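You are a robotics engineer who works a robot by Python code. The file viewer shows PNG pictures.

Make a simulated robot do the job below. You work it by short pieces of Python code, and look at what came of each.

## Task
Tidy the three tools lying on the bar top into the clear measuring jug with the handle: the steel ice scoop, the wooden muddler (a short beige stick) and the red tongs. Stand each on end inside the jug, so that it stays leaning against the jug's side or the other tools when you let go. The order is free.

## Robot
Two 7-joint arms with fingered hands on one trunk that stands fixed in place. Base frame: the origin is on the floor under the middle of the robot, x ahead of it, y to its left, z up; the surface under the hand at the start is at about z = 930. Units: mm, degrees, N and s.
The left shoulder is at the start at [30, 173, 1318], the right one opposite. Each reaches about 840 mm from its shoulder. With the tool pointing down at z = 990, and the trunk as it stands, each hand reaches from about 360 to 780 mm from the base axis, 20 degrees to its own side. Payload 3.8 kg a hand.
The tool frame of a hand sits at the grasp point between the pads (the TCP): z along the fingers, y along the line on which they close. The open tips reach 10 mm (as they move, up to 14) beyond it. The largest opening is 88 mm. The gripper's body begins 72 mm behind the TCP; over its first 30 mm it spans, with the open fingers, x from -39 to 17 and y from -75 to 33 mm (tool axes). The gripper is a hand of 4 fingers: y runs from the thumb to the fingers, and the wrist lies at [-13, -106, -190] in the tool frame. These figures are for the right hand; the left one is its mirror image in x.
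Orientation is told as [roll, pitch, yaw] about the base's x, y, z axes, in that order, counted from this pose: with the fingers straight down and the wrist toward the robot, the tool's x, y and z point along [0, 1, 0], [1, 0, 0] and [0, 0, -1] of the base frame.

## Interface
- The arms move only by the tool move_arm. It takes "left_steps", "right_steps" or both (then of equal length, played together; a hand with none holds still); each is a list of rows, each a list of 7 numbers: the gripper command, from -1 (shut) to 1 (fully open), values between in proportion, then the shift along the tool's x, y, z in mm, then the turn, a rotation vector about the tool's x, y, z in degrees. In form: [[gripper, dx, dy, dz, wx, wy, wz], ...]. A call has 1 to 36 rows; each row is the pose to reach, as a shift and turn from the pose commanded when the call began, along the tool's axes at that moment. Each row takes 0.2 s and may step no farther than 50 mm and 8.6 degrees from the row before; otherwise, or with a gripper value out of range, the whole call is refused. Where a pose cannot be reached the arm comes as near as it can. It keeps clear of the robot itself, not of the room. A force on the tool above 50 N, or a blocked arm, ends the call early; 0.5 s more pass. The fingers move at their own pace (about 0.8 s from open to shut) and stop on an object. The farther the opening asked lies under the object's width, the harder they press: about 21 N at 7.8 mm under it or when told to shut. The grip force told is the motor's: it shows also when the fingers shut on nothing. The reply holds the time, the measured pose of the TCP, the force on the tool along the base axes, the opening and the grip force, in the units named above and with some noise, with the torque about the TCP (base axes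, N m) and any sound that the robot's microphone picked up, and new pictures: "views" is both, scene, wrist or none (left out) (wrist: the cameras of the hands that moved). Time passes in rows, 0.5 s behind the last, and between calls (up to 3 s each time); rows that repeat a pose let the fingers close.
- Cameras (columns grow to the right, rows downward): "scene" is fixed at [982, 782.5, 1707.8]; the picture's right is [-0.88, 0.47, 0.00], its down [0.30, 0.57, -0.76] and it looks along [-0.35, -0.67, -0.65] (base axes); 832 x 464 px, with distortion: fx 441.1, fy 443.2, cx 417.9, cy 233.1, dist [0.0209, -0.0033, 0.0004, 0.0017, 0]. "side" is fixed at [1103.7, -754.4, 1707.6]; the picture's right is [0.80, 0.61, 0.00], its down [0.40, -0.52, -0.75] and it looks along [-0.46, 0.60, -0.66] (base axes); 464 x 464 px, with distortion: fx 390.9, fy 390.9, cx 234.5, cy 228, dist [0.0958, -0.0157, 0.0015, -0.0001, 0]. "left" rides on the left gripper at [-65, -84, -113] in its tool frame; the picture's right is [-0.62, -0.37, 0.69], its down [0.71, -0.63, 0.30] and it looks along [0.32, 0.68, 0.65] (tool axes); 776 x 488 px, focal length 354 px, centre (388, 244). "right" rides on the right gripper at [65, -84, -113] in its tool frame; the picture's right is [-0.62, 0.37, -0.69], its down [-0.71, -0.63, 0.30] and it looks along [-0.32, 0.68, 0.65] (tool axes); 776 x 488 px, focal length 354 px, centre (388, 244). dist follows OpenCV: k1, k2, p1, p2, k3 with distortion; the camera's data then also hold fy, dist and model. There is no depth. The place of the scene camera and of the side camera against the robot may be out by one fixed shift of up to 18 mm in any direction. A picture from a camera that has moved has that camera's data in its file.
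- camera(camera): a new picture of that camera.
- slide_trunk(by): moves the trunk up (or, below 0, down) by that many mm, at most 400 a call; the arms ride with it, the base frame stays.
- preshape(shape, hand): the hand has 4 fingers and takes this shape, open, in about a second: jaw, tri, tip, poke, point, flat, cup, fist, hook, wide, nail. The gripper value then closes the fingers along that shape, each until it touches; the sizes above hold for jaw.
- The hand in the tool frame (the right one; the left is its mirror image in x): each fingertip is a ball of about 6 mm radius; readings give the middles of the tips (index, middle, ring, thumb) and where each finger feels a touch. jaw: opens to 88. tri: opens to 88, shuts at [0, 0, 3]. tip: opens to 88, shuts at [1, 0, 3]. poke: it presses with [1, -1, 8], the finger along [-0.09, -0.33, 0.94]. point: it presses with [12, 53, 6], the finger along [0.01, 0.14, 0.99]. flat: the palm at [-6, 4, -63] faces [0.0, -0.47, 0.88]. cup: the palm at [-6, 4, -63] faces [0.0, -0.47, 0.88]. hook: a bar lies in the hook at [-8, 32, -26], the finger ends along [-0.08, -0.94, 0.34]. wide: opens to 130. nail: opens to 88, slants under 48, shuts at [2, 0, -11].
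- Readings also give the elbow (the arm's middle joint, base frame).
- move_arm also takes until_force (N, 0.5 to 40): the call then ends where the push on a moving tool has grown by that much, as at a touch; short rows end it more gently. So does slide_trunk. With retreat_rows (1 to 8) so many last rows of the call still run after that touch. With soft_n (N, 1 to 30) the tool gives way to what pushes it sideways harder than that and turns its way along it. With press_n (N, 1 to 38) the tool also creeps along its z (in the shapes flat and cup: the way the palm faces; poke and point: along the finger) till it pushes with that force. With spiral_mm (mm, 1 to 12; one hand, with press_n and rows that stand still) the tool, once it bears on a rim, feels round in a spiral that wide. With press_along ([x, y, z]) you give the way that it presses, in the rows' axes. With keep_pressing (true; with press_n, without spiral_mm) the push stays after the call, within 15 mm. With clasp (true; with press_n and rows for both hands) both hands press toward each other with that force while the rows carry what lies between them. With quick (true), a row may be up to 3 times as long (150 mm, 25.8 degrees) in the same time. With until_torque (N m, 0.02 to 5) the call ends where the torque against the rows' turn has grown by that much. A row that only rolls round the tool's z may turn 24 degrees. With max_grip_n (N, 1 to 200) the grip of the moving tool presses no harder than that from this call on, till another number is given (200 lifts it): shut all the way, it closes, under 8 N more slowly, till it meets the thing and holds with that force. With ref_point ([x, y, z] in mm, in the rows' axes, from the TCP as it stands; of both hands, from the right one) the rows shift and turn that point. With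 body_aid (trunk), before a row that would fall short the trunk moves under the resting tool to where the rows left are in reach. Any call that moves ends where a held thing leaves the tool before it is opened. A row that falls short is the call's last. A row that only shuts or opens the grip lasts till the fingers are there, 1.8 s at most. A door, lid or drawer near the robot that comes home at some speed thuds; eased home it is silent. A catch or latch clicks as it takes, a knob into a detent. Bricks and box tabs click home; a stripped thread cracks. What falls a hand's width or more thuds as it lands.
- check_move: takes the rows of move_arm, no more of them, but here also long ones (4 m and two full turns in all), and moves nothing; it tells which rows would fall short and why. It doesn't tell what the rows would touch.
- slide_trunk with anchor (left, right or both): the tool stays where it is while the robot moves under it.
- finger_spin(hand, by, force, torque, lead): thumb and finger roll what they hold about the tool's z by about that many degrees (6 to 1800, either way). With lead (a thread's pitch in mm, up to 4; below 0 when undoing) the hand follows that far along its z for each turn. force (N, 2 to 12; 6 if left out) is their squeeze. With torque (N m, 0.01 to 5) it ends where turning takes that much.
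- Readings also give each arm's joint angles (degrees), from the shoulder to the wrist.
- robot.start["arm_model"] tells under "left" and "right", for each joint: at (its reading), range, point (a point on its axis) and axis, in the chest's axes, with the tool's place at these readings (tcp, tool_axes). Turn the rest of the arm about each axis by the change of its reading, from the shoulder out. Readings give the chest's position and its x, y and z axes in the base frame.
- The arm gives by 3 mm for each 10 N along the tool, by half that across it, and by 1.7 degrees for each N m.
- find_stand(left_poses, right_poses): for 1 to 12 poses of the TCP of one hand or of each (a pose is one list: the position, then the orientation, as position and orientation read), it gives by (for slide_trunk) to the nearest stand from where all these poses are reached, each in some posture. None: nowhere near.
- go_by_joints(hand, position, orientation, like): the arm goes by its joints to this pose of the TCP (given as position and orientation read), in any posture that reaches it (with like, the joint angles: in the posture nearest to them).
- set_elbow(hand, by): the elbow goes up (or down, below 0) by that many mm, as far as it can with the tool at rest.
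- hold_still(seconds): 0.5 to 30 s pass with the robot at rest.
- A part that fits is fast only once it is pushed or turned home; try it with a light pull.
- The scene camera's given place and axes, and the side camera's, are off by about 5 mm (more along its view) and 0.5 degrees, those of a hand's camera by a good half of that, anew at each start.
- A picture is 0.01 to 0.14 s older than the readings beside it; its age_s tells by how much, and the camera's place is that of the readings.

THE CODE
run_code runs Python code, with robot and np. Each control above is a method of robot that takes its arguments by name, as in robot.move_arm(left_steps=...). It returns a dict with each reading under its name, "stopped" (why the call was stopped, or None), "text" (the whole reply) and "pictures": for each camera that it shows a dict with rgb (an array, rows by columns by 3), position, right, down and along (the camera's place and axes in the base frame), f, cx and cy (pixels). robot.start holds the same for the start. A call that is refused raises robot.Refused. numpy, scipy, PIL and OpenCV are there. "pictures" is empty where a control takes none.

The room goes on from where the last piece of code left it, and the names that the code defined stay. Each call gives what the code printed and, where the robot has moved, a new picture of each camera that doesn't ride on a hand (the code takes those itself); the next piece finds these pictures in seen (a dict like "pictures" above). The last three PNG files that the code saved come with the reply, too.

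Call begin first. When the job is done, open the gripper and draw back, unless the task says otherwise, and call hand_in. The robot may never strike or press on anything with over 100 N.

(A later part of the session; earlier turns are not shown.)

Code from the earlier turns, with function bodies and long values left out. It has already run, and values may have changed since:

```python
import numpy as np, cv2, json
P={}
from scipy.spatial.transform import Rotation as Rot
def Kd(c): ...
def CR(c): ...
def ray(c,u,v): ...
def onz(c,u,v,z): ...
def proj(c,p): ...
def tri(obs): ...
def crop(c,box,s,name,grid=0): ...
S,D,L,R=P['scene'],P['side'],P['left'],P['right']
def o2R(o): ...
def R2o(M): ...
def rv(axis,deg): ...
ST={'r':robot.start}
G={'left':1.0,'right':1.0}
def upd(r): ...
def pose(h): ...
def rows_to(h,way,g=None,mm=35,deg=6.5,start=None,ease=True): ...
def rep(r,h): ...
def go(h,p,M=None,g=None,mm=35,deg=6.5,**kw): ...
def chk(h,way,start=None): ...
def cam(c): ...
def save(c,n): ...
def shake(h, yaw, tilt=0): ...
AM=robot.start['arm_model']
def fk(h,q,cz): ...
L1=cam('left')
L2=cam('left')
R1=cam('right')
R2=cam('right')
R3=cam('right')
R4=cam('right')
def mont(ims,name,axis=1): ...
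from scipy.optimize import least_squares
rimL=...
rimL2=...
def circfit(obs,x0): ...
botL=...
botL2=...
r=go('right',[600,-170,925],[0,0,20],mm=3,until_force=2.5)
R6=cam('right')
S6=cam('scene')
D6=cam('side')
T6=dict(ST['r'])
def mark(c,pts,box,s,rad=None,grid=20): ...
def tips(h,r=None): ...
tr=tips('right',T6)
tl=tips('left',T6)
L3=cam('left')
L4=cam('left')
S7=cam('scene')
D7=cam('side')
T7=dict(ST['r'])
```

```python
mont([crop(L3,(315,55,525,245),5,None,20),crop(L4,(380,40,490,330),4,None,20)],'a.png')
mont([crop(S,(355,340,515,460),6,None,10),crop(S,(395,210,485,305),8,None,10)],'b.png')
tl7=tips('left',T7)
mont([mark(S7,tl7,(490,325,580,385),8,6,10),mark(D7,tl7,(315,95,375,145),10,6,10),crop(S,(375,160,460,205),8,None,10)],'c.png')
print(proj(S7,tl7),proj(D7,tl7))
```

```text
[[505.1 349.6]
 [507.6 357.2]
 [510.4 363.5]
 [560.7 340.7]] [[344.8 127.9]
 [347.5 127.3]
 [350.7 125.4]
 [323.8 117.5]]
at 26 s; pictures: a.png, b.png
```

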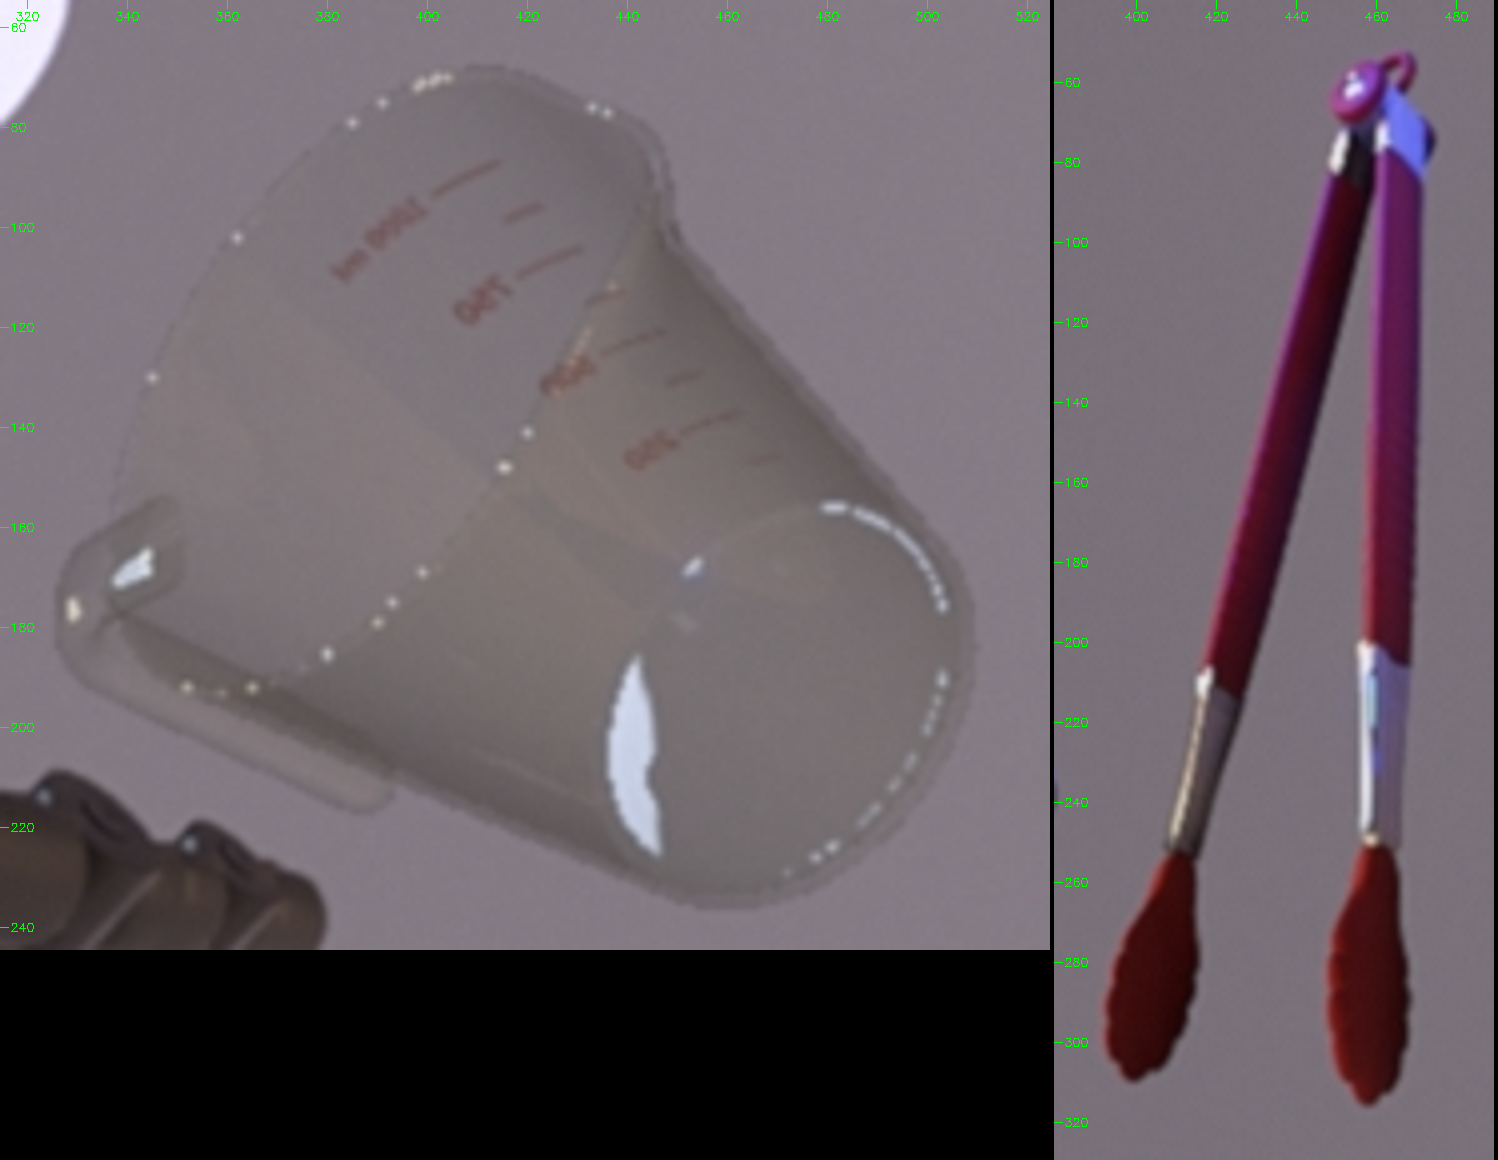

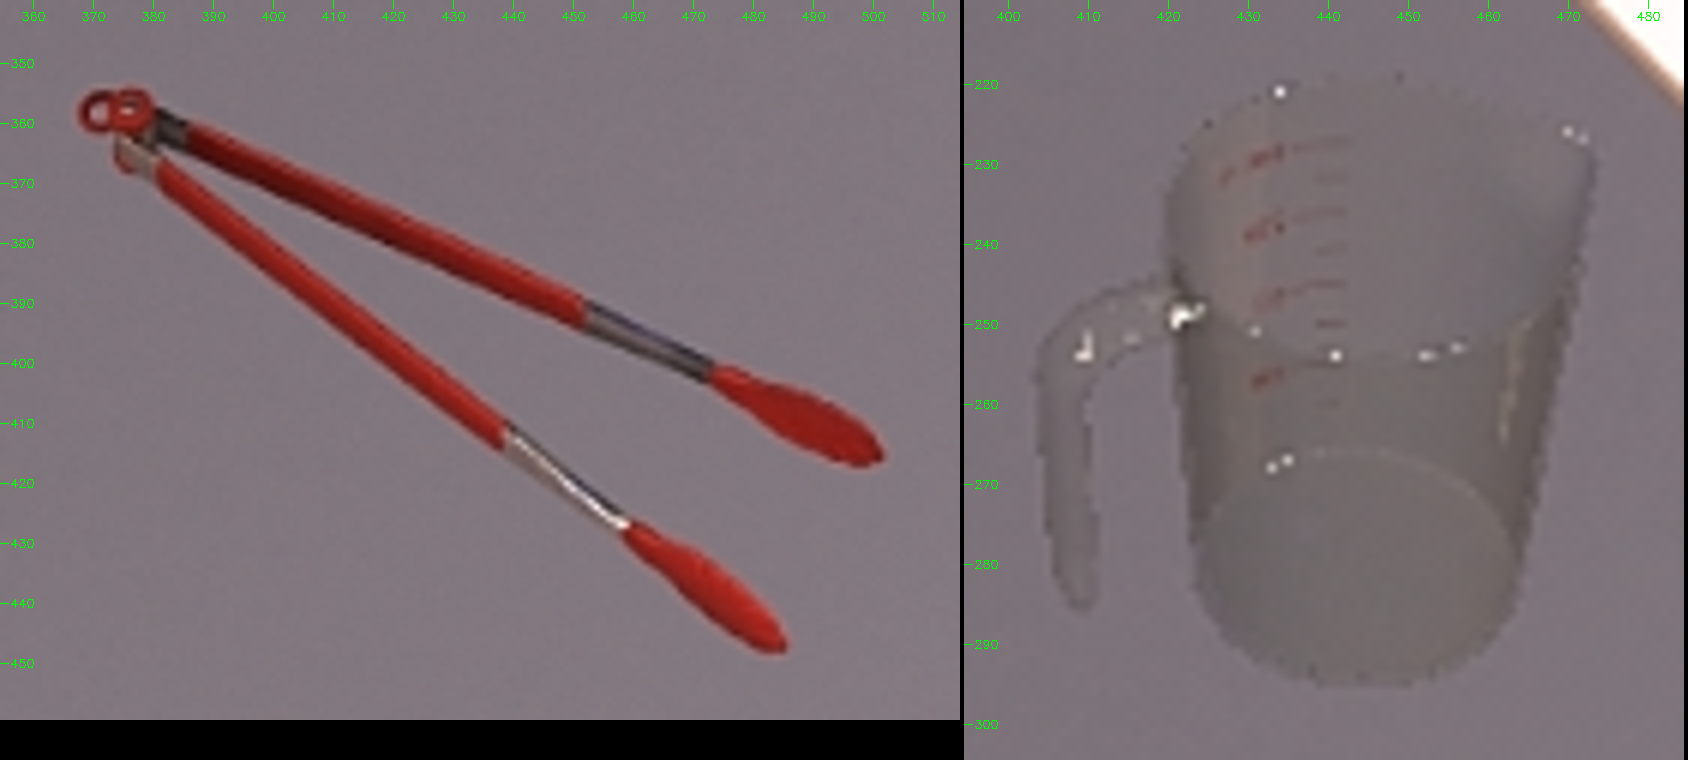

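```python
V={'S':(S,'scene'),'D':(D,'side'),'L':(L,'left'),'L1':(L1,'left'),'L2':(L2,'left'),'L3':(L3,'left'),'L4':(L4,'left'),'R':(R,'right'),'R1':(R1,'right'),'R2':(R2,'right'),'R3':(R3,'right'),'R4':(R4,'right'),'R6':(R6,'right')}
names=['scene','side','left','right']
def corr(c,e):
    d=dict(c); M=CR(c); d['position']=np.array(c['position'])+M.T@e[:3]
    M2=Rot.from_rotvec(np.radians(e[3:6])).as_matrix()@M
    d['right'],d['down'],d['along']=M2; return d
obs={
'cA':[('R',151.5,292),('R1',153,202.5),('R2',328,344.5),('R4',290.5,175.5),('S',426.5,174.3),('D',185.5,236)],
'cB':[('R',159.5,353),('R1',167.5,295),('R2',286.5,439),('R4',219.5,177),('D',160.5,236.5)],
'ball':[('R',53,338.5),('R2',213,317),('R4',214.5,85.5),('S',449,186.3),('D',170.5,219.5)],
'root':[('R',152,327),('R1',155,256),('R2',296,388)],
'stip':[('R',259,312),('R1',305,262),('R4',296,340),('D',175,276.5)],
'mh':[('R',361,245.5),('R3',250,121),('R1',423,188),('S',307.7,188.6),('D',226,336),('L3',361,19)],
'mt':[('R3',392,265),('S',292,158),('D',160,410.5)],
'ring':[('L',416,220),('L1',472.5,96),('L2',360,281),('L4',465,57.5),('S',371,358)],
'knob':[('L',410.5,224.5),('L1',461.5,100.5),('L2',354.5,287),('L4',455,62),('S',376,358),('R4',503.5,124.5)][:5],
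't1':[('L',380.5,349.5),('L1',398,316.5),('L2',360,479),('L4',458,315.5),('S',501.5,415.5),('D',348.5,159.5)],
't2':[('L',361,337),('L1',366,294.5),('L2',328,469),('L4',399,309),('S',485.5,447.5),('D',367,160)],
'j1':[('L',388,324),('L1',414.5,271),('L2',360,430),('L4',460.5,251),('S',473,401.7)],
'j2':[('L',371,313.5),('L1',385,255.5),('L2',334.5,425),('L4',411.5,253),('S',458.7,427.5)],
'k1':[('L',395,301.5),('L1',427.5,233),('L4',462,204),('S',451.7,391.7)],
'k2':[('L',379.5,295),('L1',400.5,224.5),('L4',421.5,210.5),('S',438.7,412.3)],
}
known=[('R6',tr[0],401.5,234,1.5),('R6',tr[1],417.5,253,1.5),('R6',tr[2],437,269.5,1.5),
('L2',tl[0],370,238,1.5),('L2',tl[1],355,257.5,1.5),('L2',tl[2],335,272.5,1.5),
('S',tr[0],374.5,217.7,.7),('S',tr[1],371,216.3,.7),('S',tr[3],398,201.5,1),('D',tr[2],235,265.3,.7),('D',tr[3],203,252.5,1),
('D',tl[0],276.8,113,.7),('D',tl[1],280.8,113,.7),('D',tl[2],285,111,.7),('D',tl[3],261,101,1),('S',tl[2],491,204,1.2)]
rimL3=[(391,75),(385,79),(362,102),(345,130),(352,192),(365,192),(380,185.5),(390,179),(399,169),(415.5,148),(420,141),(401,70)]
rimS=[(434,221),(425,225),(419.7,236),(431,251),(441,254),(452,254),(456,253),(449,219)]
rims=[('L',rimL),('L2',rimL2),('L3',rimL3),('S',rimS),('D',[(274,155),(279,175),(290.5,174),(300,166)])]
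bots=[('L',botL),('L2',botL2),('L3',[(481,156),(492,160),(500,168),(503,176),(503,190),(500,200),(490,216),(478,226),(453,168),(441,187)]),('S',[(433,268),(445,266),(457,270),(463.5,279),(424,278)])]
keys=list(obs)
X0=np.concatenate([np.zeros(27)]+[tri([(V[n][0],u,v) for n,u,v in obs[k]])[0] for k in keys]+[[581,151,1075,56,936,46]])
def cams(x): return {n:corr(c,x[6*names.index(t):6*names.index(t)+6]) for n,(c,t) in V.items()}
def f(x):
    C=cams(x); r=[]
    for i,t in enumerate(names):
        e=x[6*i:6*i+6]
        if i<2: r+=list((e[:3]-CR(P[t])@x[24:27])/[4,4,7])+list(e[3:]/0.4)
        else: r+=list(e[:3]/2.5)+list(e[3:]/0.3)
    r+=list(x[24:27]/10)
    for j,k in enumerate(keys):
        p=x[27+3*j:30+3*j]
        for n,u,v in obs[k]: r+=list((proj(C[n],p)[0]-[u,v])/(0.7 if n in 'SD' else 1.2))
    for n,p,u,v,s in known: r+=list((proj(C[n],p)[0]-[u,v])/s)
    jx,jy,zt,rt,zb,rb=x[-6:]
    for n,pts in rims:
        for u,v in pts: r.append((np.linalg.norm(onz(C[n],u,v,zt)[:2]-[jx,jy])-rt)/2.5)
    for n,pts in bots:
        for u,v in pts: r.append((np.linalg.norm(onz(C[n],u,v,zb)[:2]-[jx,jy])-rb)/3.5)
    return np.array(r)
s=least_squares(f,X0,loss='soft_l1'); x=s.x
np.set_printoptions(precision=2)
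print('rms',np.sqrt(np.mean(s.fun**2)))
E={t:x[6*i:6*i+6] for i,t in enumerate(names)}; print(E,x[24:27])
PT={k:x[27+3*j:30+3*j] for j,k in enumerate(keys)}
C=cams(x)
for k in keys: print(k,PT[k],[ (n,round(float(np.linalg.norm(proj(C[n],PT[k])[0]-[u,v])),1)) for n,u,v in obs[k]])
print('jug',x[-6:]); JUG=x[-6:].copy()
np.set_printoptions(precision=1)
def cam(c):
    r=robot.camera(camera=c); return corr(r['pictures'][c],E[c])
```

```text
rms 1.4759865850152158
{'scene': array([  1.95, -15.55,  -8.05,   0.23,   0.61,   0.26]), 'side': array([ -0.79, -12.85, -12.63,   0.36,   0.41,  -0.21]), 'left': array([ 2.82, -1.65, -0.58, -0.17,  0.01,  0.16]), 'right': array([-1.02,  0.27,  3.64, -0.36, -0.09,  0.02])} [-1.74 -1.21 16.7 ]
cA [ 477.38 -183.72  959.92] [('R', 0.1), ('R1', 0.1), ('R2', 0.7), ('R4', 1.3), ('S', 16.6), ('D', 0.4)]
cB [ 432.48 -235.4   971.87] [('R', 0.5), ('R1', 0.2), ('R2', 1.0), ('R4', 1.2), ('D', 0.3)]
ball [ 394.11 -159.29  961.94] [('R', 2.9), ('R2', 1.3), ('R4', 0.5), ('S', 0.1), ('D', 0.4)]
root [ 454.87 -210.86  947.61] [('R', 1.8), ('R1', 0.8), ('R2', 1.2)]
stip [ 548.46 -300.72  937.14] [('R', 3.3), ('R1', 0.5), ('R4', 0.5), ('D', 0.5)]
mh [ 773.21 -365.92  948.31] [('R', 0.1), ('R3', 0.7), ('R1', 1.9), ('S', 0.4), ('D', 0.1), ('L3', 0.3)]
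mt [ 770.83 -570.03  944.9 ] [('R3', 0.5), ('S', 0.8), ('D', 0.1)]
ring [829.9  275.57 948.  ] [('L', 0.2), ('L1', 0.2), ('L2', 0.9), ('L4', 1.2), ('S', 0.3)]
knob [823.84 288.11 959.8 ] [('L', 0.7), ('L1', 0.7), ('L2', 0.7), ('L4', 0.3), ('S', 0.1)]
t1 [664.36 495.39 946.34] [('L', 0.1), ('L1', 0.2), ('L2', 0.8), ('L4', 0.9), ('S', 0.2), ('D', 0.9)]
t2 [722.19 528.96 946.42] [('L', 0.4), ('L1', 0.4), ('L2', 0.7), ('L4', 0.4), ('S', 0.1), ('D', 1.1)]
j1 [696.22 450.31 947.32] [('L', 1.5), ('L1', 0.5), ('L2', 1.4), ('L4', 0.7), ('S', 0.5)]
j2 [745.79 478.62 947.17] [('L', 0.8), ('L1', 0.2), ('L2', 1.4), ('L4', 0.2), ('S', 0.2)]
k1 [722.3  414.23 947.77] [('L', 0.7), ('L1', 1.0), ('L4', 0.5), ('S', 0.2)]
k2 [763.68 438.67 948.27] [('L', 0.7), ('L1', 0.2), ('L4', 0.3), ('S', 0.1)]
jug [ 586.55  145.76 1077.03   58.7   938.45   46.57]
at 26 s; pictures: none, as the robot has not moved
```

```python
def pl(p,M): return [float(a) for a in list(p)+list(R2o(M))]
J=np.array([586.5,146])
def hd(a): return np.array([np.cos(np.radians(a)),np.sin(np.radians(a))])
for u in [0,20,70,90,110]:
    ps=[pl(list(J+hd(u)*40)+[z],shake('right',u,12)) for z in (1125,1300)]
    print('scoop',u,robot.find_stand(right_poses=ps)['text'])
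for u,t in [(0,-14),(20,-14),(-110,14),(-90,14),(-70,14)]:
    ps=[pl(list(J+hd(u)*65*np.sign(t))+[z],shake('left',u,t)) for z in (1175,1350)]
    print('tongs',u,robot.find_stand(left_poses=ps)['text'])
for u in [0,20,40,75,90]:
    ps=[pl(list(J-hd(u)*60)+[z],shake('right',u,-15)) for z in (1115,1290)]
    print('mud',u,robot.find_stand(right_poses=ps)['text'])
for pit in [8,12,16]:
    print('tong pick',pit,robot.find_stand(left_poses=[[735,440,946,0,-pit,30]])['text'])
for pit in [15,20,25,30]:
    print('mud pick',pit,[robot.find_stand(right_poses=[[773,-390,944,ro,-pit,0]])['text'] for ro in (0,-15)])
print(o2R([-15,-20,0]))
```

```text
scoop 0 by: None
scoop 20 by: -100.0
scoop 70 by: 0.0
scoop 90 by: -100.0
scoop 110 by: -100.0
tongs 0 by: 0.0
tongs 20 by: 0.0
tongs -110 by: 0.0
tongs -90 by: 0.0
tongs -70 by: 0.0
mud 0 by: -200.0
mud 20 by: -100.0
mud 40 by: 0.0
mud 75 by: 0.0
mud 90 by: -100.0
tong pick 8 by: None
tong pick 12 by: None
tong pick 16 by: None
mud pick 15 ['by: None', 'by: None']
mud pick 20 ['by: None', 'by: None']
mud pick 25 ['by: None', 'by: None']
mud pick 30 ['by: None', 'by: -200.0']
[[ 0.1  0.9  0.3]
 [ 1.  -0.  -0.3]
 [-0.2  0.3 -0.9]]
at 26 s; pictures: scene, side
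```

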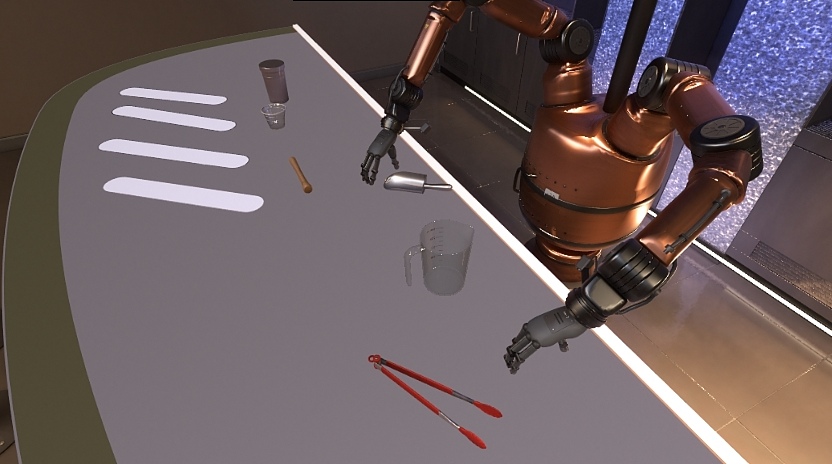

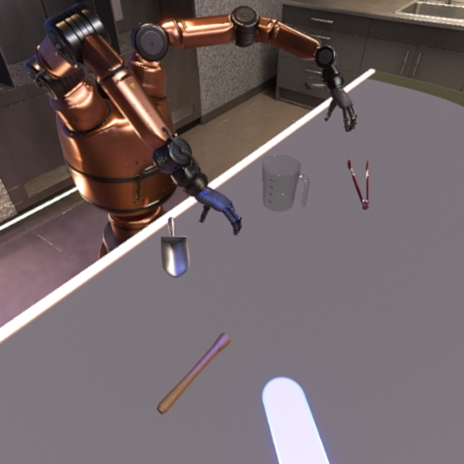

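```python
for q4 in [2,10,20,30,40,60]:
    q=list(AM['right']['at']); q[3]=q4
    p,M,pts=fk('right',q,0); print(q4,np.linalg.norm(pts[5]-pts[1]),M.T@(pts[5]-p))
def wd(h,p,o):
    M=o2R(o) if np.shape(o)==(3,) else o
    w=np.array(p)+M@[(-13 if h=='right' else 13),-106,-190]
    return round(float(np.linalg.norm(w[:2]-[30,-173 if h=='right' else 173])),0),round(float(w[2]))
for pos in ([735,440,946],[705,490,946]):
  for pit in [15,20,25,30]:
    o=[0,-pit,30]; print('tong',pos,pit,wd('left',pos,o),robot.find_stand(left_poses=[pos+o])['text'])
for pit in [22,26,30,35,40]:
  for ro in (0,-15,-25):
    o=[ro,-pit,0]; pos=[773,-385,944]; print('mud',pit,ro,wd('right',pos,o),robot.find_stand(right_poses=[pos+o])['text'])
```

```text
2 621.1839402759438 [ -12.6 -105.8 -189.7]
10 623.86826936766 [ -12.6 -105.8 -189.7]
20 622.9559863666894 [ -12.6 -105.8 -189.7]
30 617.3100242137377 [ -12.6 -105.8 -189.7]
40 606.9735578454755 [ -12.6 -105.8 -189.7]
60 572.5806907188164 [ -12.6 -105.8 -189.7]
tong [735, 440, 946] 15 (602.0, 1102) by: None
tong [735, 440, 946] 20 (589.0, 1088) by: -200.0
tong [735, 440, 946] 25 (578.0, 1073) by: -200.0
tong [735, 440, 946] 30 (568.0, 1058) by: -200.0
tong [705, 490, 946] 15 (594.0, 1102) by: None
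tong [705, 490, 946] 20 (581.0, 1088) by: -200.0
tong [705, 490, 946] 25 (569.0, 1073) by: -200.0
tong [705, 490, 946] 30 (559.0, 1058) by: -200.0
mud 22 0 (616.0, 1080) by: None
mud 22 -15 (601.0, 1078) by: None
mud 22 -25 (596.0, 1069) by: None
mud 26 0 (608.0, 1068) by: None
mud 26 -15 (592.0, 1066) by: None
mud 26 -25 (588.0, 1057) by: -200.0
mud 30 0 (600.0, 1056) by: None
mud 30 -15 (585.0, 1053) by: -200.0
mud 30 -25 (580.0, 1045) by: -200.0
mud 35 0 (592.0, 1039) by: -300.0
mud 35 -15 (576.0, 1036) by: -300.0
mud 35 -25 (573.0, 1029) by: -300.0
mud 40 0 (585.0, 1021) by: -300.0
mud 40 -15 (569.0, 1019) by: -300.0
mud 40 -25 (566.0, 1012) by: -300.0
at 26 s; pictures: scene, side
```

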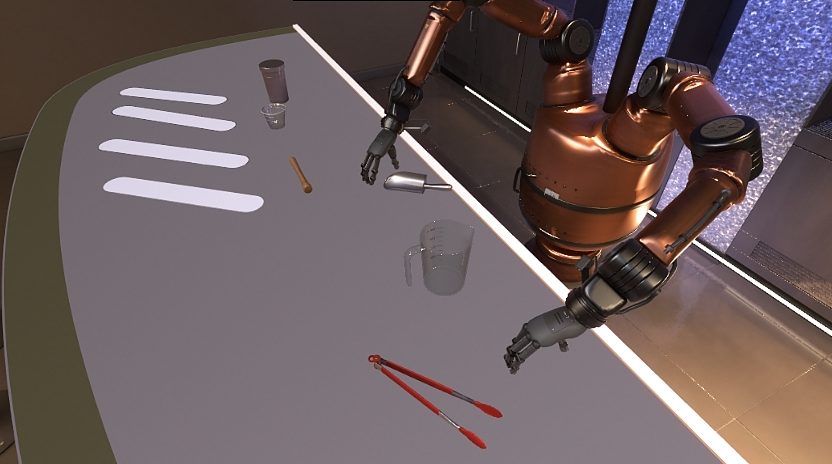

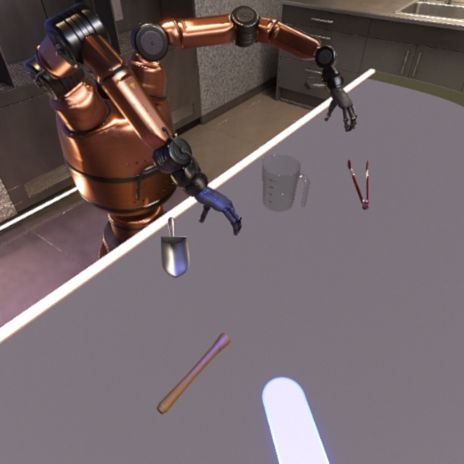

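```python
go('left',[480,430,1200],[0,0,-40])
go('right',[407.6,-171.1,1060],[0,0,49],g=0.3)
go('right',[407.6,-171.1,1000],[0,0,49],mm=20)
R7=cam('right')
ax=[PT['ball']+(np.array([453,-210.5,951])-PT['ball'])*t for t in (0,.23,.5,.75,1)]
mont([mark(R7,ax+[PT['cA'],PT['cB']],(150,150,560,488),3)],'a.png')
print(ST['r']['right_fingertips'],ST['r']['right_joint angles'])
```

```text
left stop: None | p [479.8, 430.0, 1199.5] o [0.0, 0.0, -39.9] F [0.7, 0.2, 0.0] T [-0.01, -0.01, 0.0] w 87.9 gf 0.1
right stop: None | p [405.6, -170.5, 1061.2] o [-0.1, -0.1, 48.9] F [0.4, 0.1, -0.4] T [0.01, 0.0, 0.01] w 58.1 gf 0.0
right stop: None | p [408.5, -169.7, 999.8] o [0.0, 0.0, 48.8] F [-0.2, 0.0, -0.1] T [-0.03, -0.02, -0.01] w 58.1 gf 0.1
[[5.4, 34.0, 3.3], [-8.7, 35.1, 3.1], [-22.1, 34.7, 0.1], [-0.3, -35.4, 2.3]] [50.9, 53.5, 33.9, 124.5, -143.2, 11.0, 56.8]
at 30 s; pictures: scene, side, a.png
```

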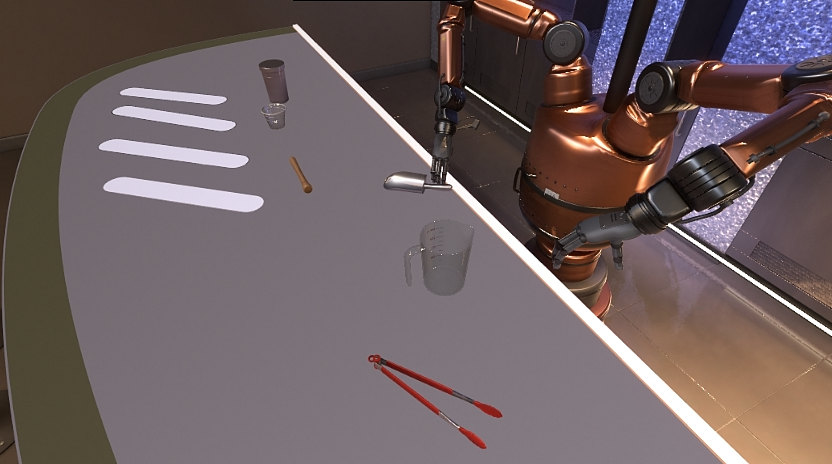

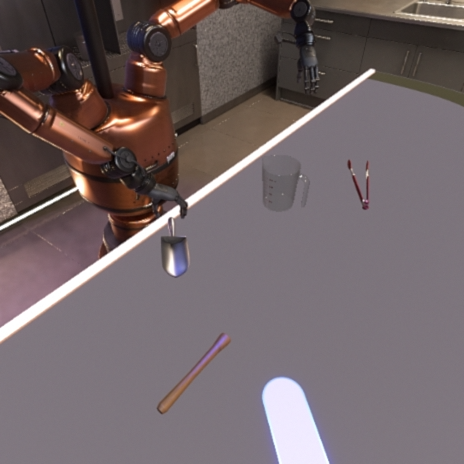

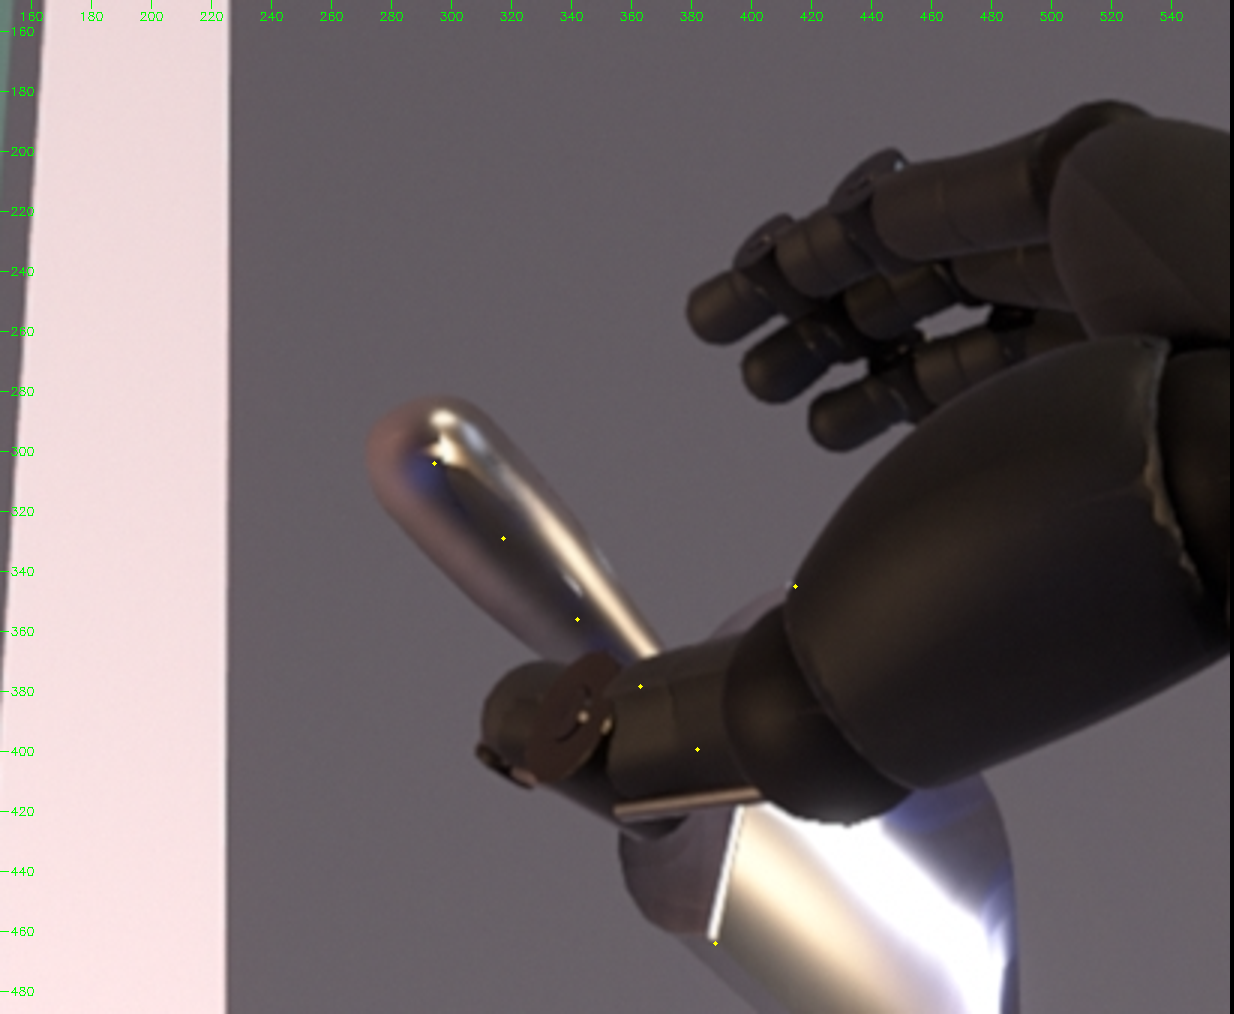

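```python
def still(h,n=4,g=None,**kw):
    if g is not None: G[h]=g
    r=upd(robot.move_arm(**{h+'_steps':[[G[h],0,0,0,0,0,0]]*n},**kw)); rep(r,h); return r
def gw(w): return float(np.clip(w/44-1,-1,1))
go('right',[408.3,-171.7,959.5],[0,0,49],mm=8,until_force=5)
r0=still('right',4)
r=still('right',2,g=gw(32))
r=still('right',4,g=-1)
print(r['text'])
GP=pose('right')
R8=cam('right')
p,M=pose('right')
go('right',p+[0,0,25],M,mm=6)
r=still('right',5)
print(r['right_fingertips'])
R9=cam('right')
mont([R8['rgb'],R9['rgb']],'a.png')
```

```text
right stop: None | p [408.6, -172.8, 957.9] o [-0.1, -0.1, 49.2] F [-0.6, 0.2, 0.2] T [0.02, 0.0, 0.0] w 58.1 gf 0.0
right stop: None | p [408.9, -172.7, 957.4] o [-0.1, -0.1, 49.2] F [-0.5, 0.1, 0.0] T [-0.01, 0.01, 0.01] w 58.1 gf 0.0
right stop: None | p [408.9, -172.7, 957.4] o [-0.1, -0.1, 49.2] F [-0.4, -0.7, -0.8] T [-0.03, 0.01, -0.02] w 31.5 gf 0.0
right stop: None | p [408.9, -172.7, 957.5] o [-0.1, -0.1, 49.3] F [0.6, -0.6, 0.1] T [-0.01, 0.01, -0.01] w 15.2 gf 21.0
    right_touch: [[6.1, 12.3, 3.0], [-9.2, 10.8, 1.8], [-22.5, 7.5, 1.6], [2.8, -10.6, 2.3]]
t: 36.3
left_position: [478.3, 430.0, 1198.9]
left_orientation: [-0.1, 0.0, -39.9]
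left_contact_force: [-0.1, 0.0, 0.4]
left_mean force: [-0.02, -0.06, 0.13]
left_ft_torque: [0.0, -0.01, -0.06]
left_grip_width: 87.9
left_grip_force: 0.0
left_shape: jaw
left_fingertips: [[-4.3, 49.0, 0.9], [9.3, 49.6, 2.8], [23.2, 50.9, -0.2], [-0.3, -50.0, 1.1]]
left_joint angles: [78.6, 47.6, 71.1, 84.3, -35.5, 53.5, -54.6]
left_elbow: [109.8, 467.0, 1433.4]
right_position: [408.9, -172.7, 957.5]
right_orientation: [-0.1, -0.1, 49.3]
right_contact_force: [0.6, -0.6, 0.1]
right_mean force: [0.19, -0.03, 0.23]
right_ft_torque: [-0.01, 0.01, -0.01]
right_grip_width: 15.2
right_grip_force: 21.0
right_shape: jaw
right_fingertips: [[5.3, 14.8, 2.0], [-9.5, 12.3, 2.9], [-22.5, 9.6, -0.3], [1.9, -13.7, 1.5]]
right_touch: [[6.1, 12.3, 3.0], [-9.2, 10.8, 1.8], [-22.5, 7.5, 1.6], [2.8, -10.6, 2.3]]
right_joint angles: [53.5, 61.3, 33.8, 120.3, -143.7, 12.8, 50.8]
right_elbow: [221.3, -427.6, 1357.7]
right joints allow a turn about the tool's z of: [150.0, -280.0]
trunk travel left (down, up): [-325.0, 265.0]
chest position: [0.8, 0.7, 1316.4]
chest axes: [[1.0, 0.0, -0.0002], [0.0, 1.0, -0.0001], [0.0002, 0.0001, 1.0]]
right stop: None | p [409.8, -172.3, 982.6] o [0.0, 0.0, 49.2] F [0.0, -0.7, -0.6] T [0.04, 0.07, -0.01] w 14.5 gf 20.7
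    right_touch: [[6.2, 11.8, 3.1], [-8.7, 10.4, 2.5], [-22.9, 5.8, 1.7], [1.0, -10.9, 3.4]]
right stop: None | p [409.7, -172.2, 982.5] o [0.0, 0.0, 49.2] F [-0.2, 0.8, -0.1] T [0.03, 0.02, -0.02] w 14.0 gf 20.7
    right_touch: [[5.6, 11.0, 3.4], [-9.4, 9.5, 2.7], [-22.8, 6.5, 1.8], [0.2, -10.7, 3.5]]
[[6.2, 14.0, 3.6], [-9.2, 13.5, 3.3], [-22.5, 9.6, -0.3], [0.7, -14.5, 2.7]]
at 39 s; pictures: scene, side, a.png
```

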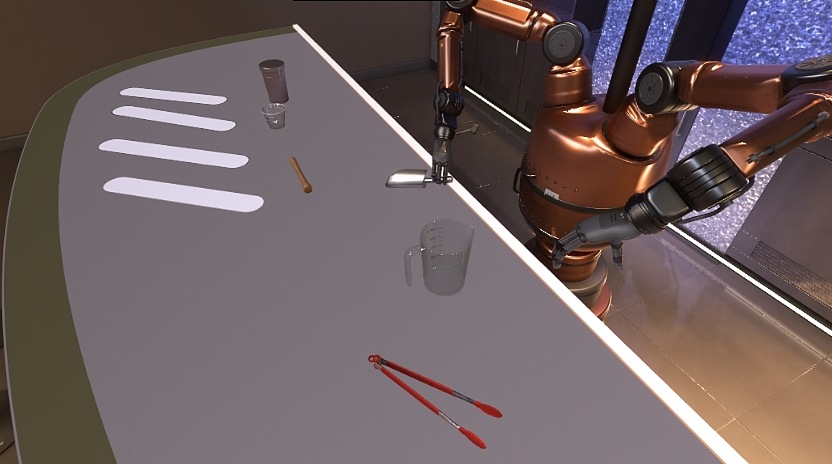

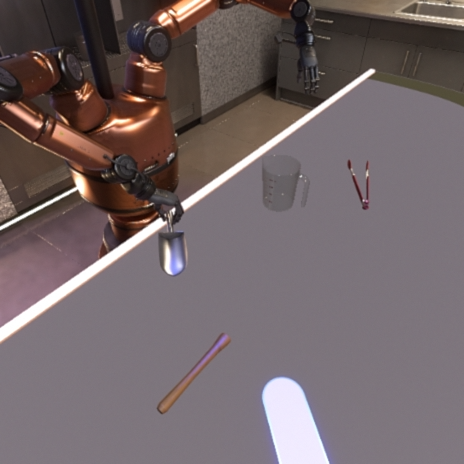

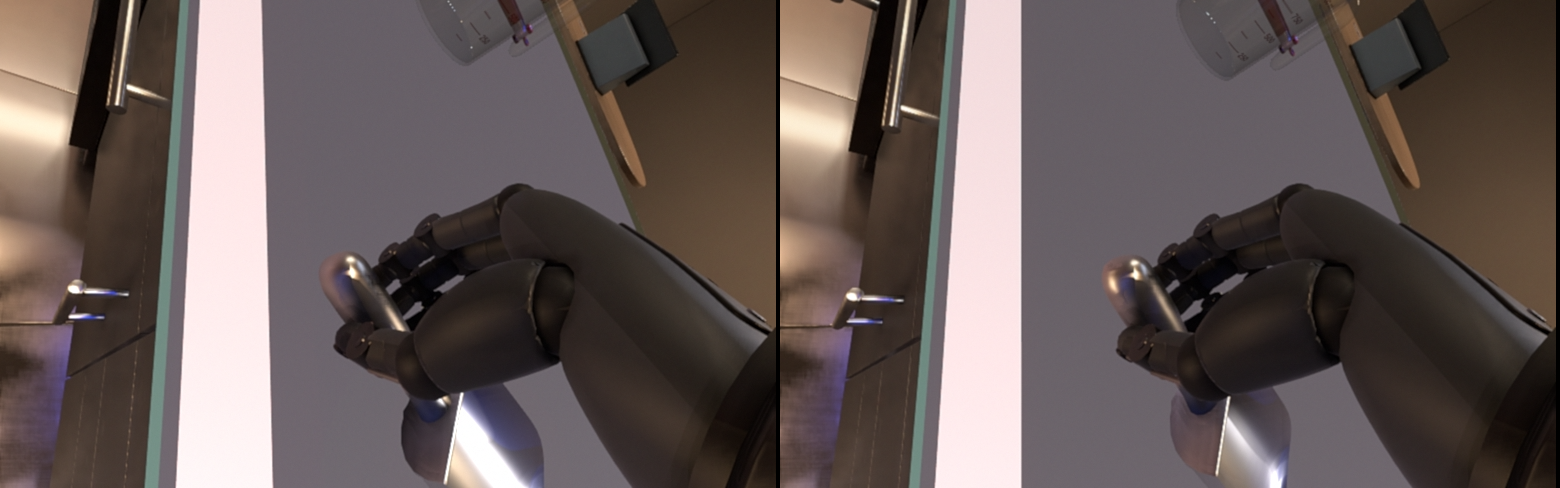

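```python
print(r['right_mean force'],r0['right_mean force'])
S8=cam('scene');D8=cam('side')
mont([crop(S8,(375,150,465,205),9,None,10),crop(D8,(145,195,205,285),9,None,10)],'a.png')
mont([crop(R8,(300,230,560,488),3,None,20),crop(R9,(300,230,560,488),3,None,20)],'b.png')
```

```text
[-0.05, -0.11, -0.71] [-0.16, -0.14, -0.17]
at 39 s; pictures: a.png, b.png
```

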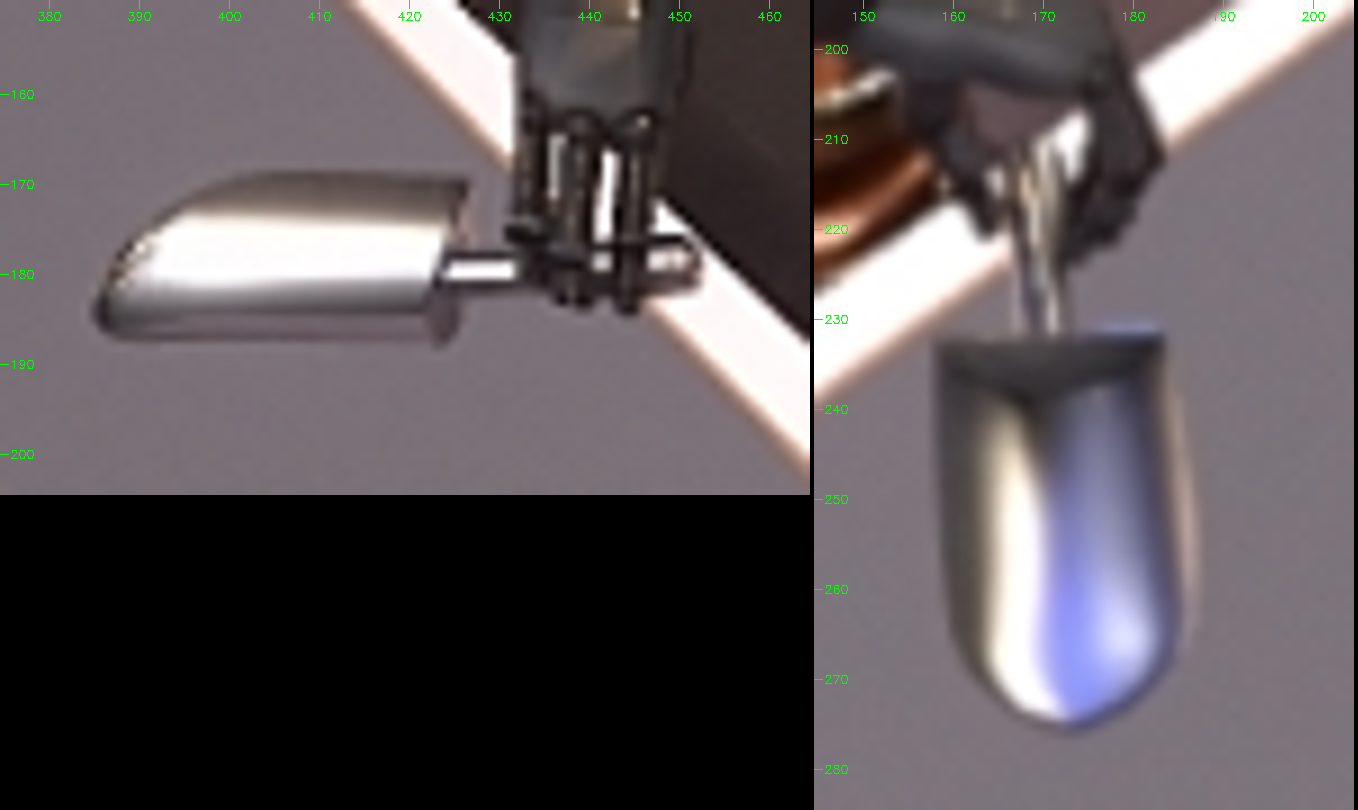

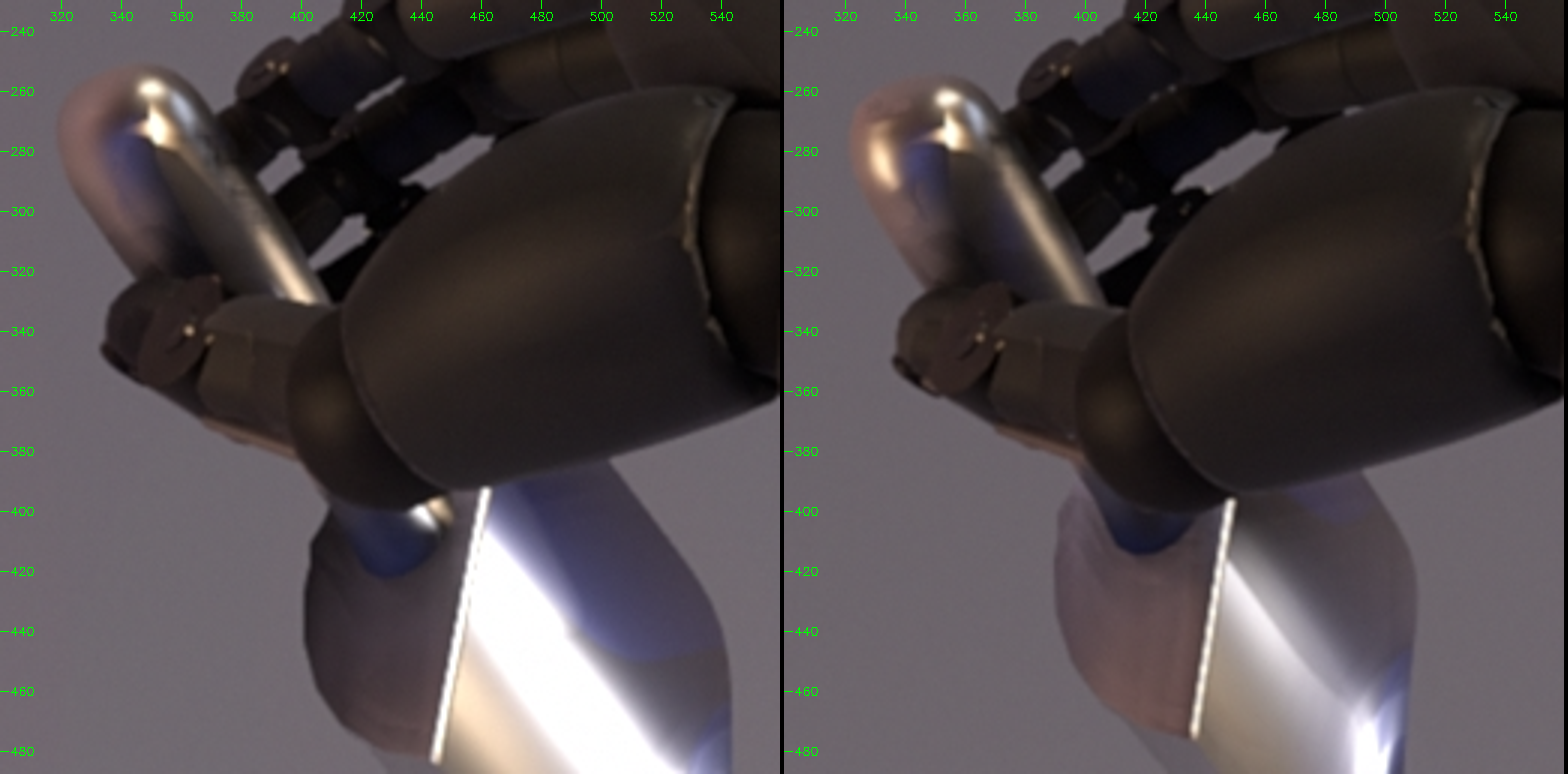

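```python
tip=tri([(S8,386.5,181.5),(D8,173,275.5)]); print(tip, onz(D8,173,275.5,934))
p,M=pose('right')
tipw=onz(D8,173,275.5,934)
M1=M@rv([0,1,0],11)
tl_=M1.T@(tipw-p); print('tip in tool',tl_)
way=[(p,M1)]
for t in np.linspace(0,1,9)[1:]:
    Mt=rv([0,0,1],-49*t)@M1@rv([0,1,0],67*t)
    tw=tipw+[0,0,-2+3*t*t]
    way.append((tw-Mt@tl_,Mt))
for a,b in way: print(a,R2o(b))
chk('right',way+[(way[-1][0]+[0,0,170],way[-1][1]),(np.array([586,180,1295]),shake('right',90,12)),(np.array([586,186,1125]),shake('right',90,12))])
```

```text
(array([ 539.5, -301.4,  938. ]), array([1., 1.])) [ 537.9 -299.3  934. ]
tip in tool [-186.1  -12.4   13.2]
[ 409.7 -172.2  982.5] [11.   0.  49.2]
[ 430.1 -165.8 1006.3] [19.4  0.  43.1]
[ 452.6 -165.2 1030.5] [27.8  0.  37. ]
[ 475.6 -170.6 1052.8] [36.1  0.  30.8]
[ 497.6 -182.  1072.6] [44.5  0.  24.7]
[ 517.3 -198.9 1089.5] [52.9  0.  18.6]
[ 533.3 -220.6 1103.2] [61.3  0.  12.5]
[ 544.5 -245.9 1113.3] [69.6  0.   6.3]
[ 550.3 -273.5 1119.8] [78.   0.   0.2]
21 every row is in reach
right fingertips at the last pose, as now bent (base frame): [[598.0, 189.0, 1131.0], [598.0, 186.0, 1116.0], [594.0, 180.0, 1103.0], [570.0, 187.0, 1126.0]]
at 39 s; pictures: scene, side
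```

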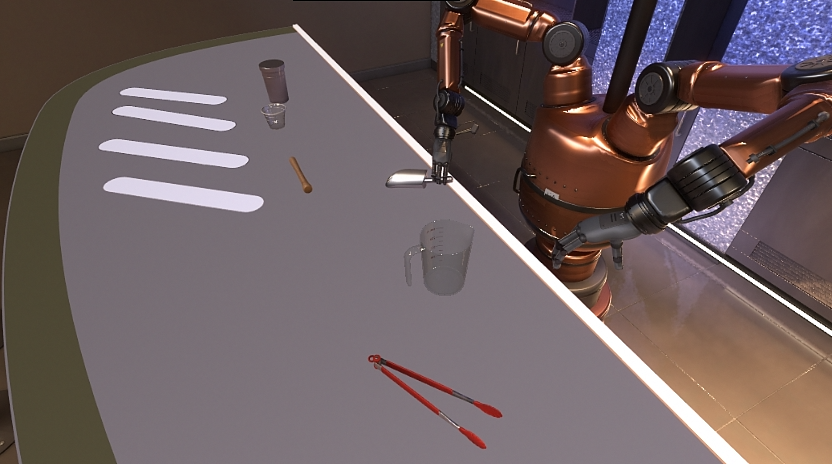

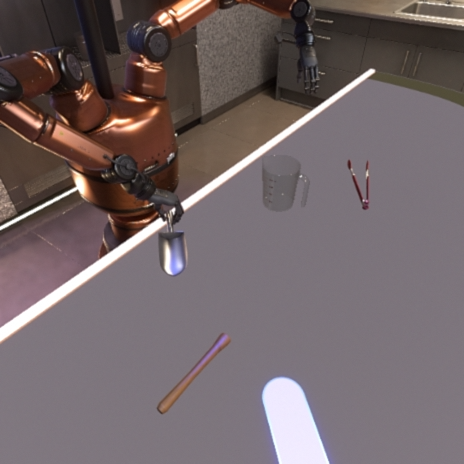

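```python
def path(h,way,mm=20,deg=3,**kw):
    rows=rows_to(h,way,None,mm,deg); assert len(rows)<=36,len(rows)
    r=upd(robot.move_arm(**{h+'_steps':rows},**kw)); rep(r,h); return r
r=path('right',way[:1],deg=2); print(r['right_fingertips'])
Ra=cam('right')
r=path('right',way[1:5],deg=3); print(r['right_fingertips'])
Rb=cam('right')
mont([crop(Ra,(300,230,600,488),2,None,20),crop(Rb,(300,230,600,488),2,None,20)],'b.png')
```

```text
right stop: None | p [407.5, -174.0, 983.2] o [10.9, 0.0, 49.4] F [1.0, 0.4, 0.1] T [-0.14, -0.15, 0.04] w 13.9 gf 20.7
    right_touch: [[6.7, 11.5, 2.5], [-7.9, 9.6, 1.7], [-22.1, 7.7, 2.2], [0.2, -11.9, 3.1]]
[[6.2, 14.0, 3.6], [-9.0, 12.7, 3.1], [-22.5, 9.6, -0.3], [0.0, -15.5, 2.3]]
right stop: None | p [499.0, -182.2, 1070.8] o [44.6, 0.2, 24.5] F [0.9, -0.5, 0.2] T [-0.05, -0.03, 0.0] w 14.1 gf 20.6
    right_touch: [[6.2, 11.4, 3.3], [-7.7, 8.8, 1.5], [-23.6, 7.4, 1.0], [0.2, -10.9, 2.7]]
[[6.2, 14.0, 3.6], [-9.0, 12.7, 3.1], [-23.9, 10.6, 0.8], [1.0, -14.8, 2.7]]
at 44 s; pictures: scene, side, b.png
```

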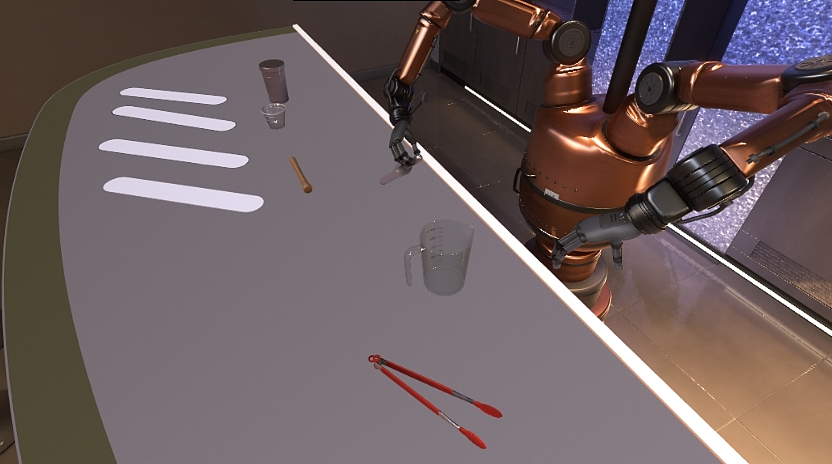

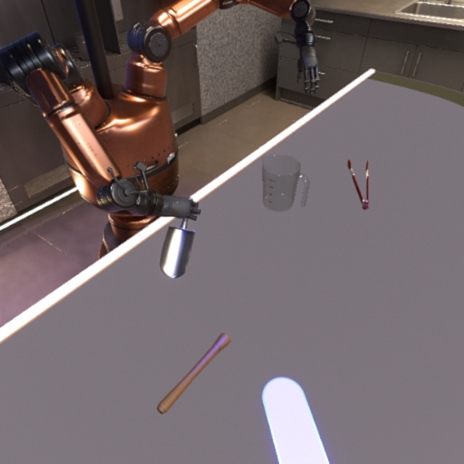

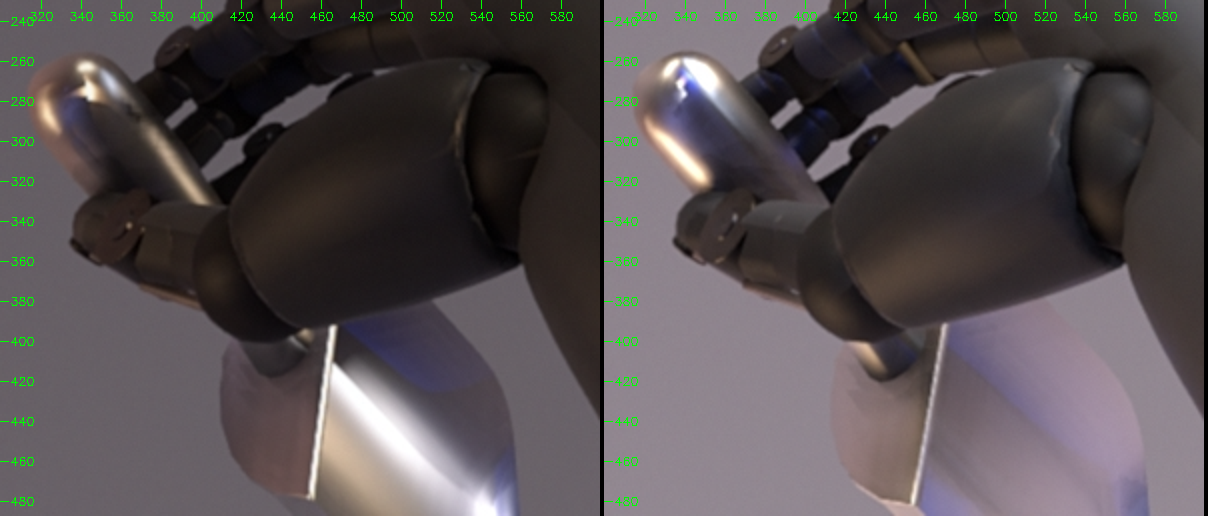

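```python
w2=[(a+[0,0,2*(i+1)],b) for i,(a,b) in enumerate(way[5:])]
r=path('right',w2,deg=3)
Rc=cam('right')
p,M=pose('right')
go('right',p+[0,0,60],M,mm=10)
r=still('right',5); print(r['right_mean force'],r['right_fingertips'])
Rd=cam('right')
mont([crop(Rc,(300,230,620,488),2,None,20),crop(Rd,(300,230,620,488),2,None,20)],'b.png')
```

```text
right stop: None | p [549.4, -273.6, 1130.3] o [78.0, 0.1, 0.2] F [-0.2, -0.4, -1.2] T [-0.01, -0.03, -0.02] w 13.6 gf 21.2
    right_touch: [[3.3, 11.3, 3.0], [-9.9, 10.6, 2.6], [-22.3, 8.1, 2.5], [-0.8, -10.9, 2.8]]
right stop: stopped in row 6 (right hand): the held thing left the tool; the commanded pose is now the measured one | p [551.0, -273.6, 1181.4] o [77.9, 0.2, 0.2] F [-0.4, -0.3, 0.1] T [0.01, 0.04, -0.01] w 0.0 gf 2.4
    heard: thud
right stop: None | p [550.7, -273.5, 1181.4] o [77.9, 0.2, 0.2] F [0.8, -0.3, 0.0] T [0.0, 0.01, -0.02] w 0.0 gf 21.4
[-0.09, -0.21, 0.17] [[5.7, 0.9, 2.4], [-11.1, 2.1, 2.4], [-23.2, 1.8, 0.4], [-1.3, 6.4, -2.2]]
at 51 s; pictures: scene, side, b.png
```

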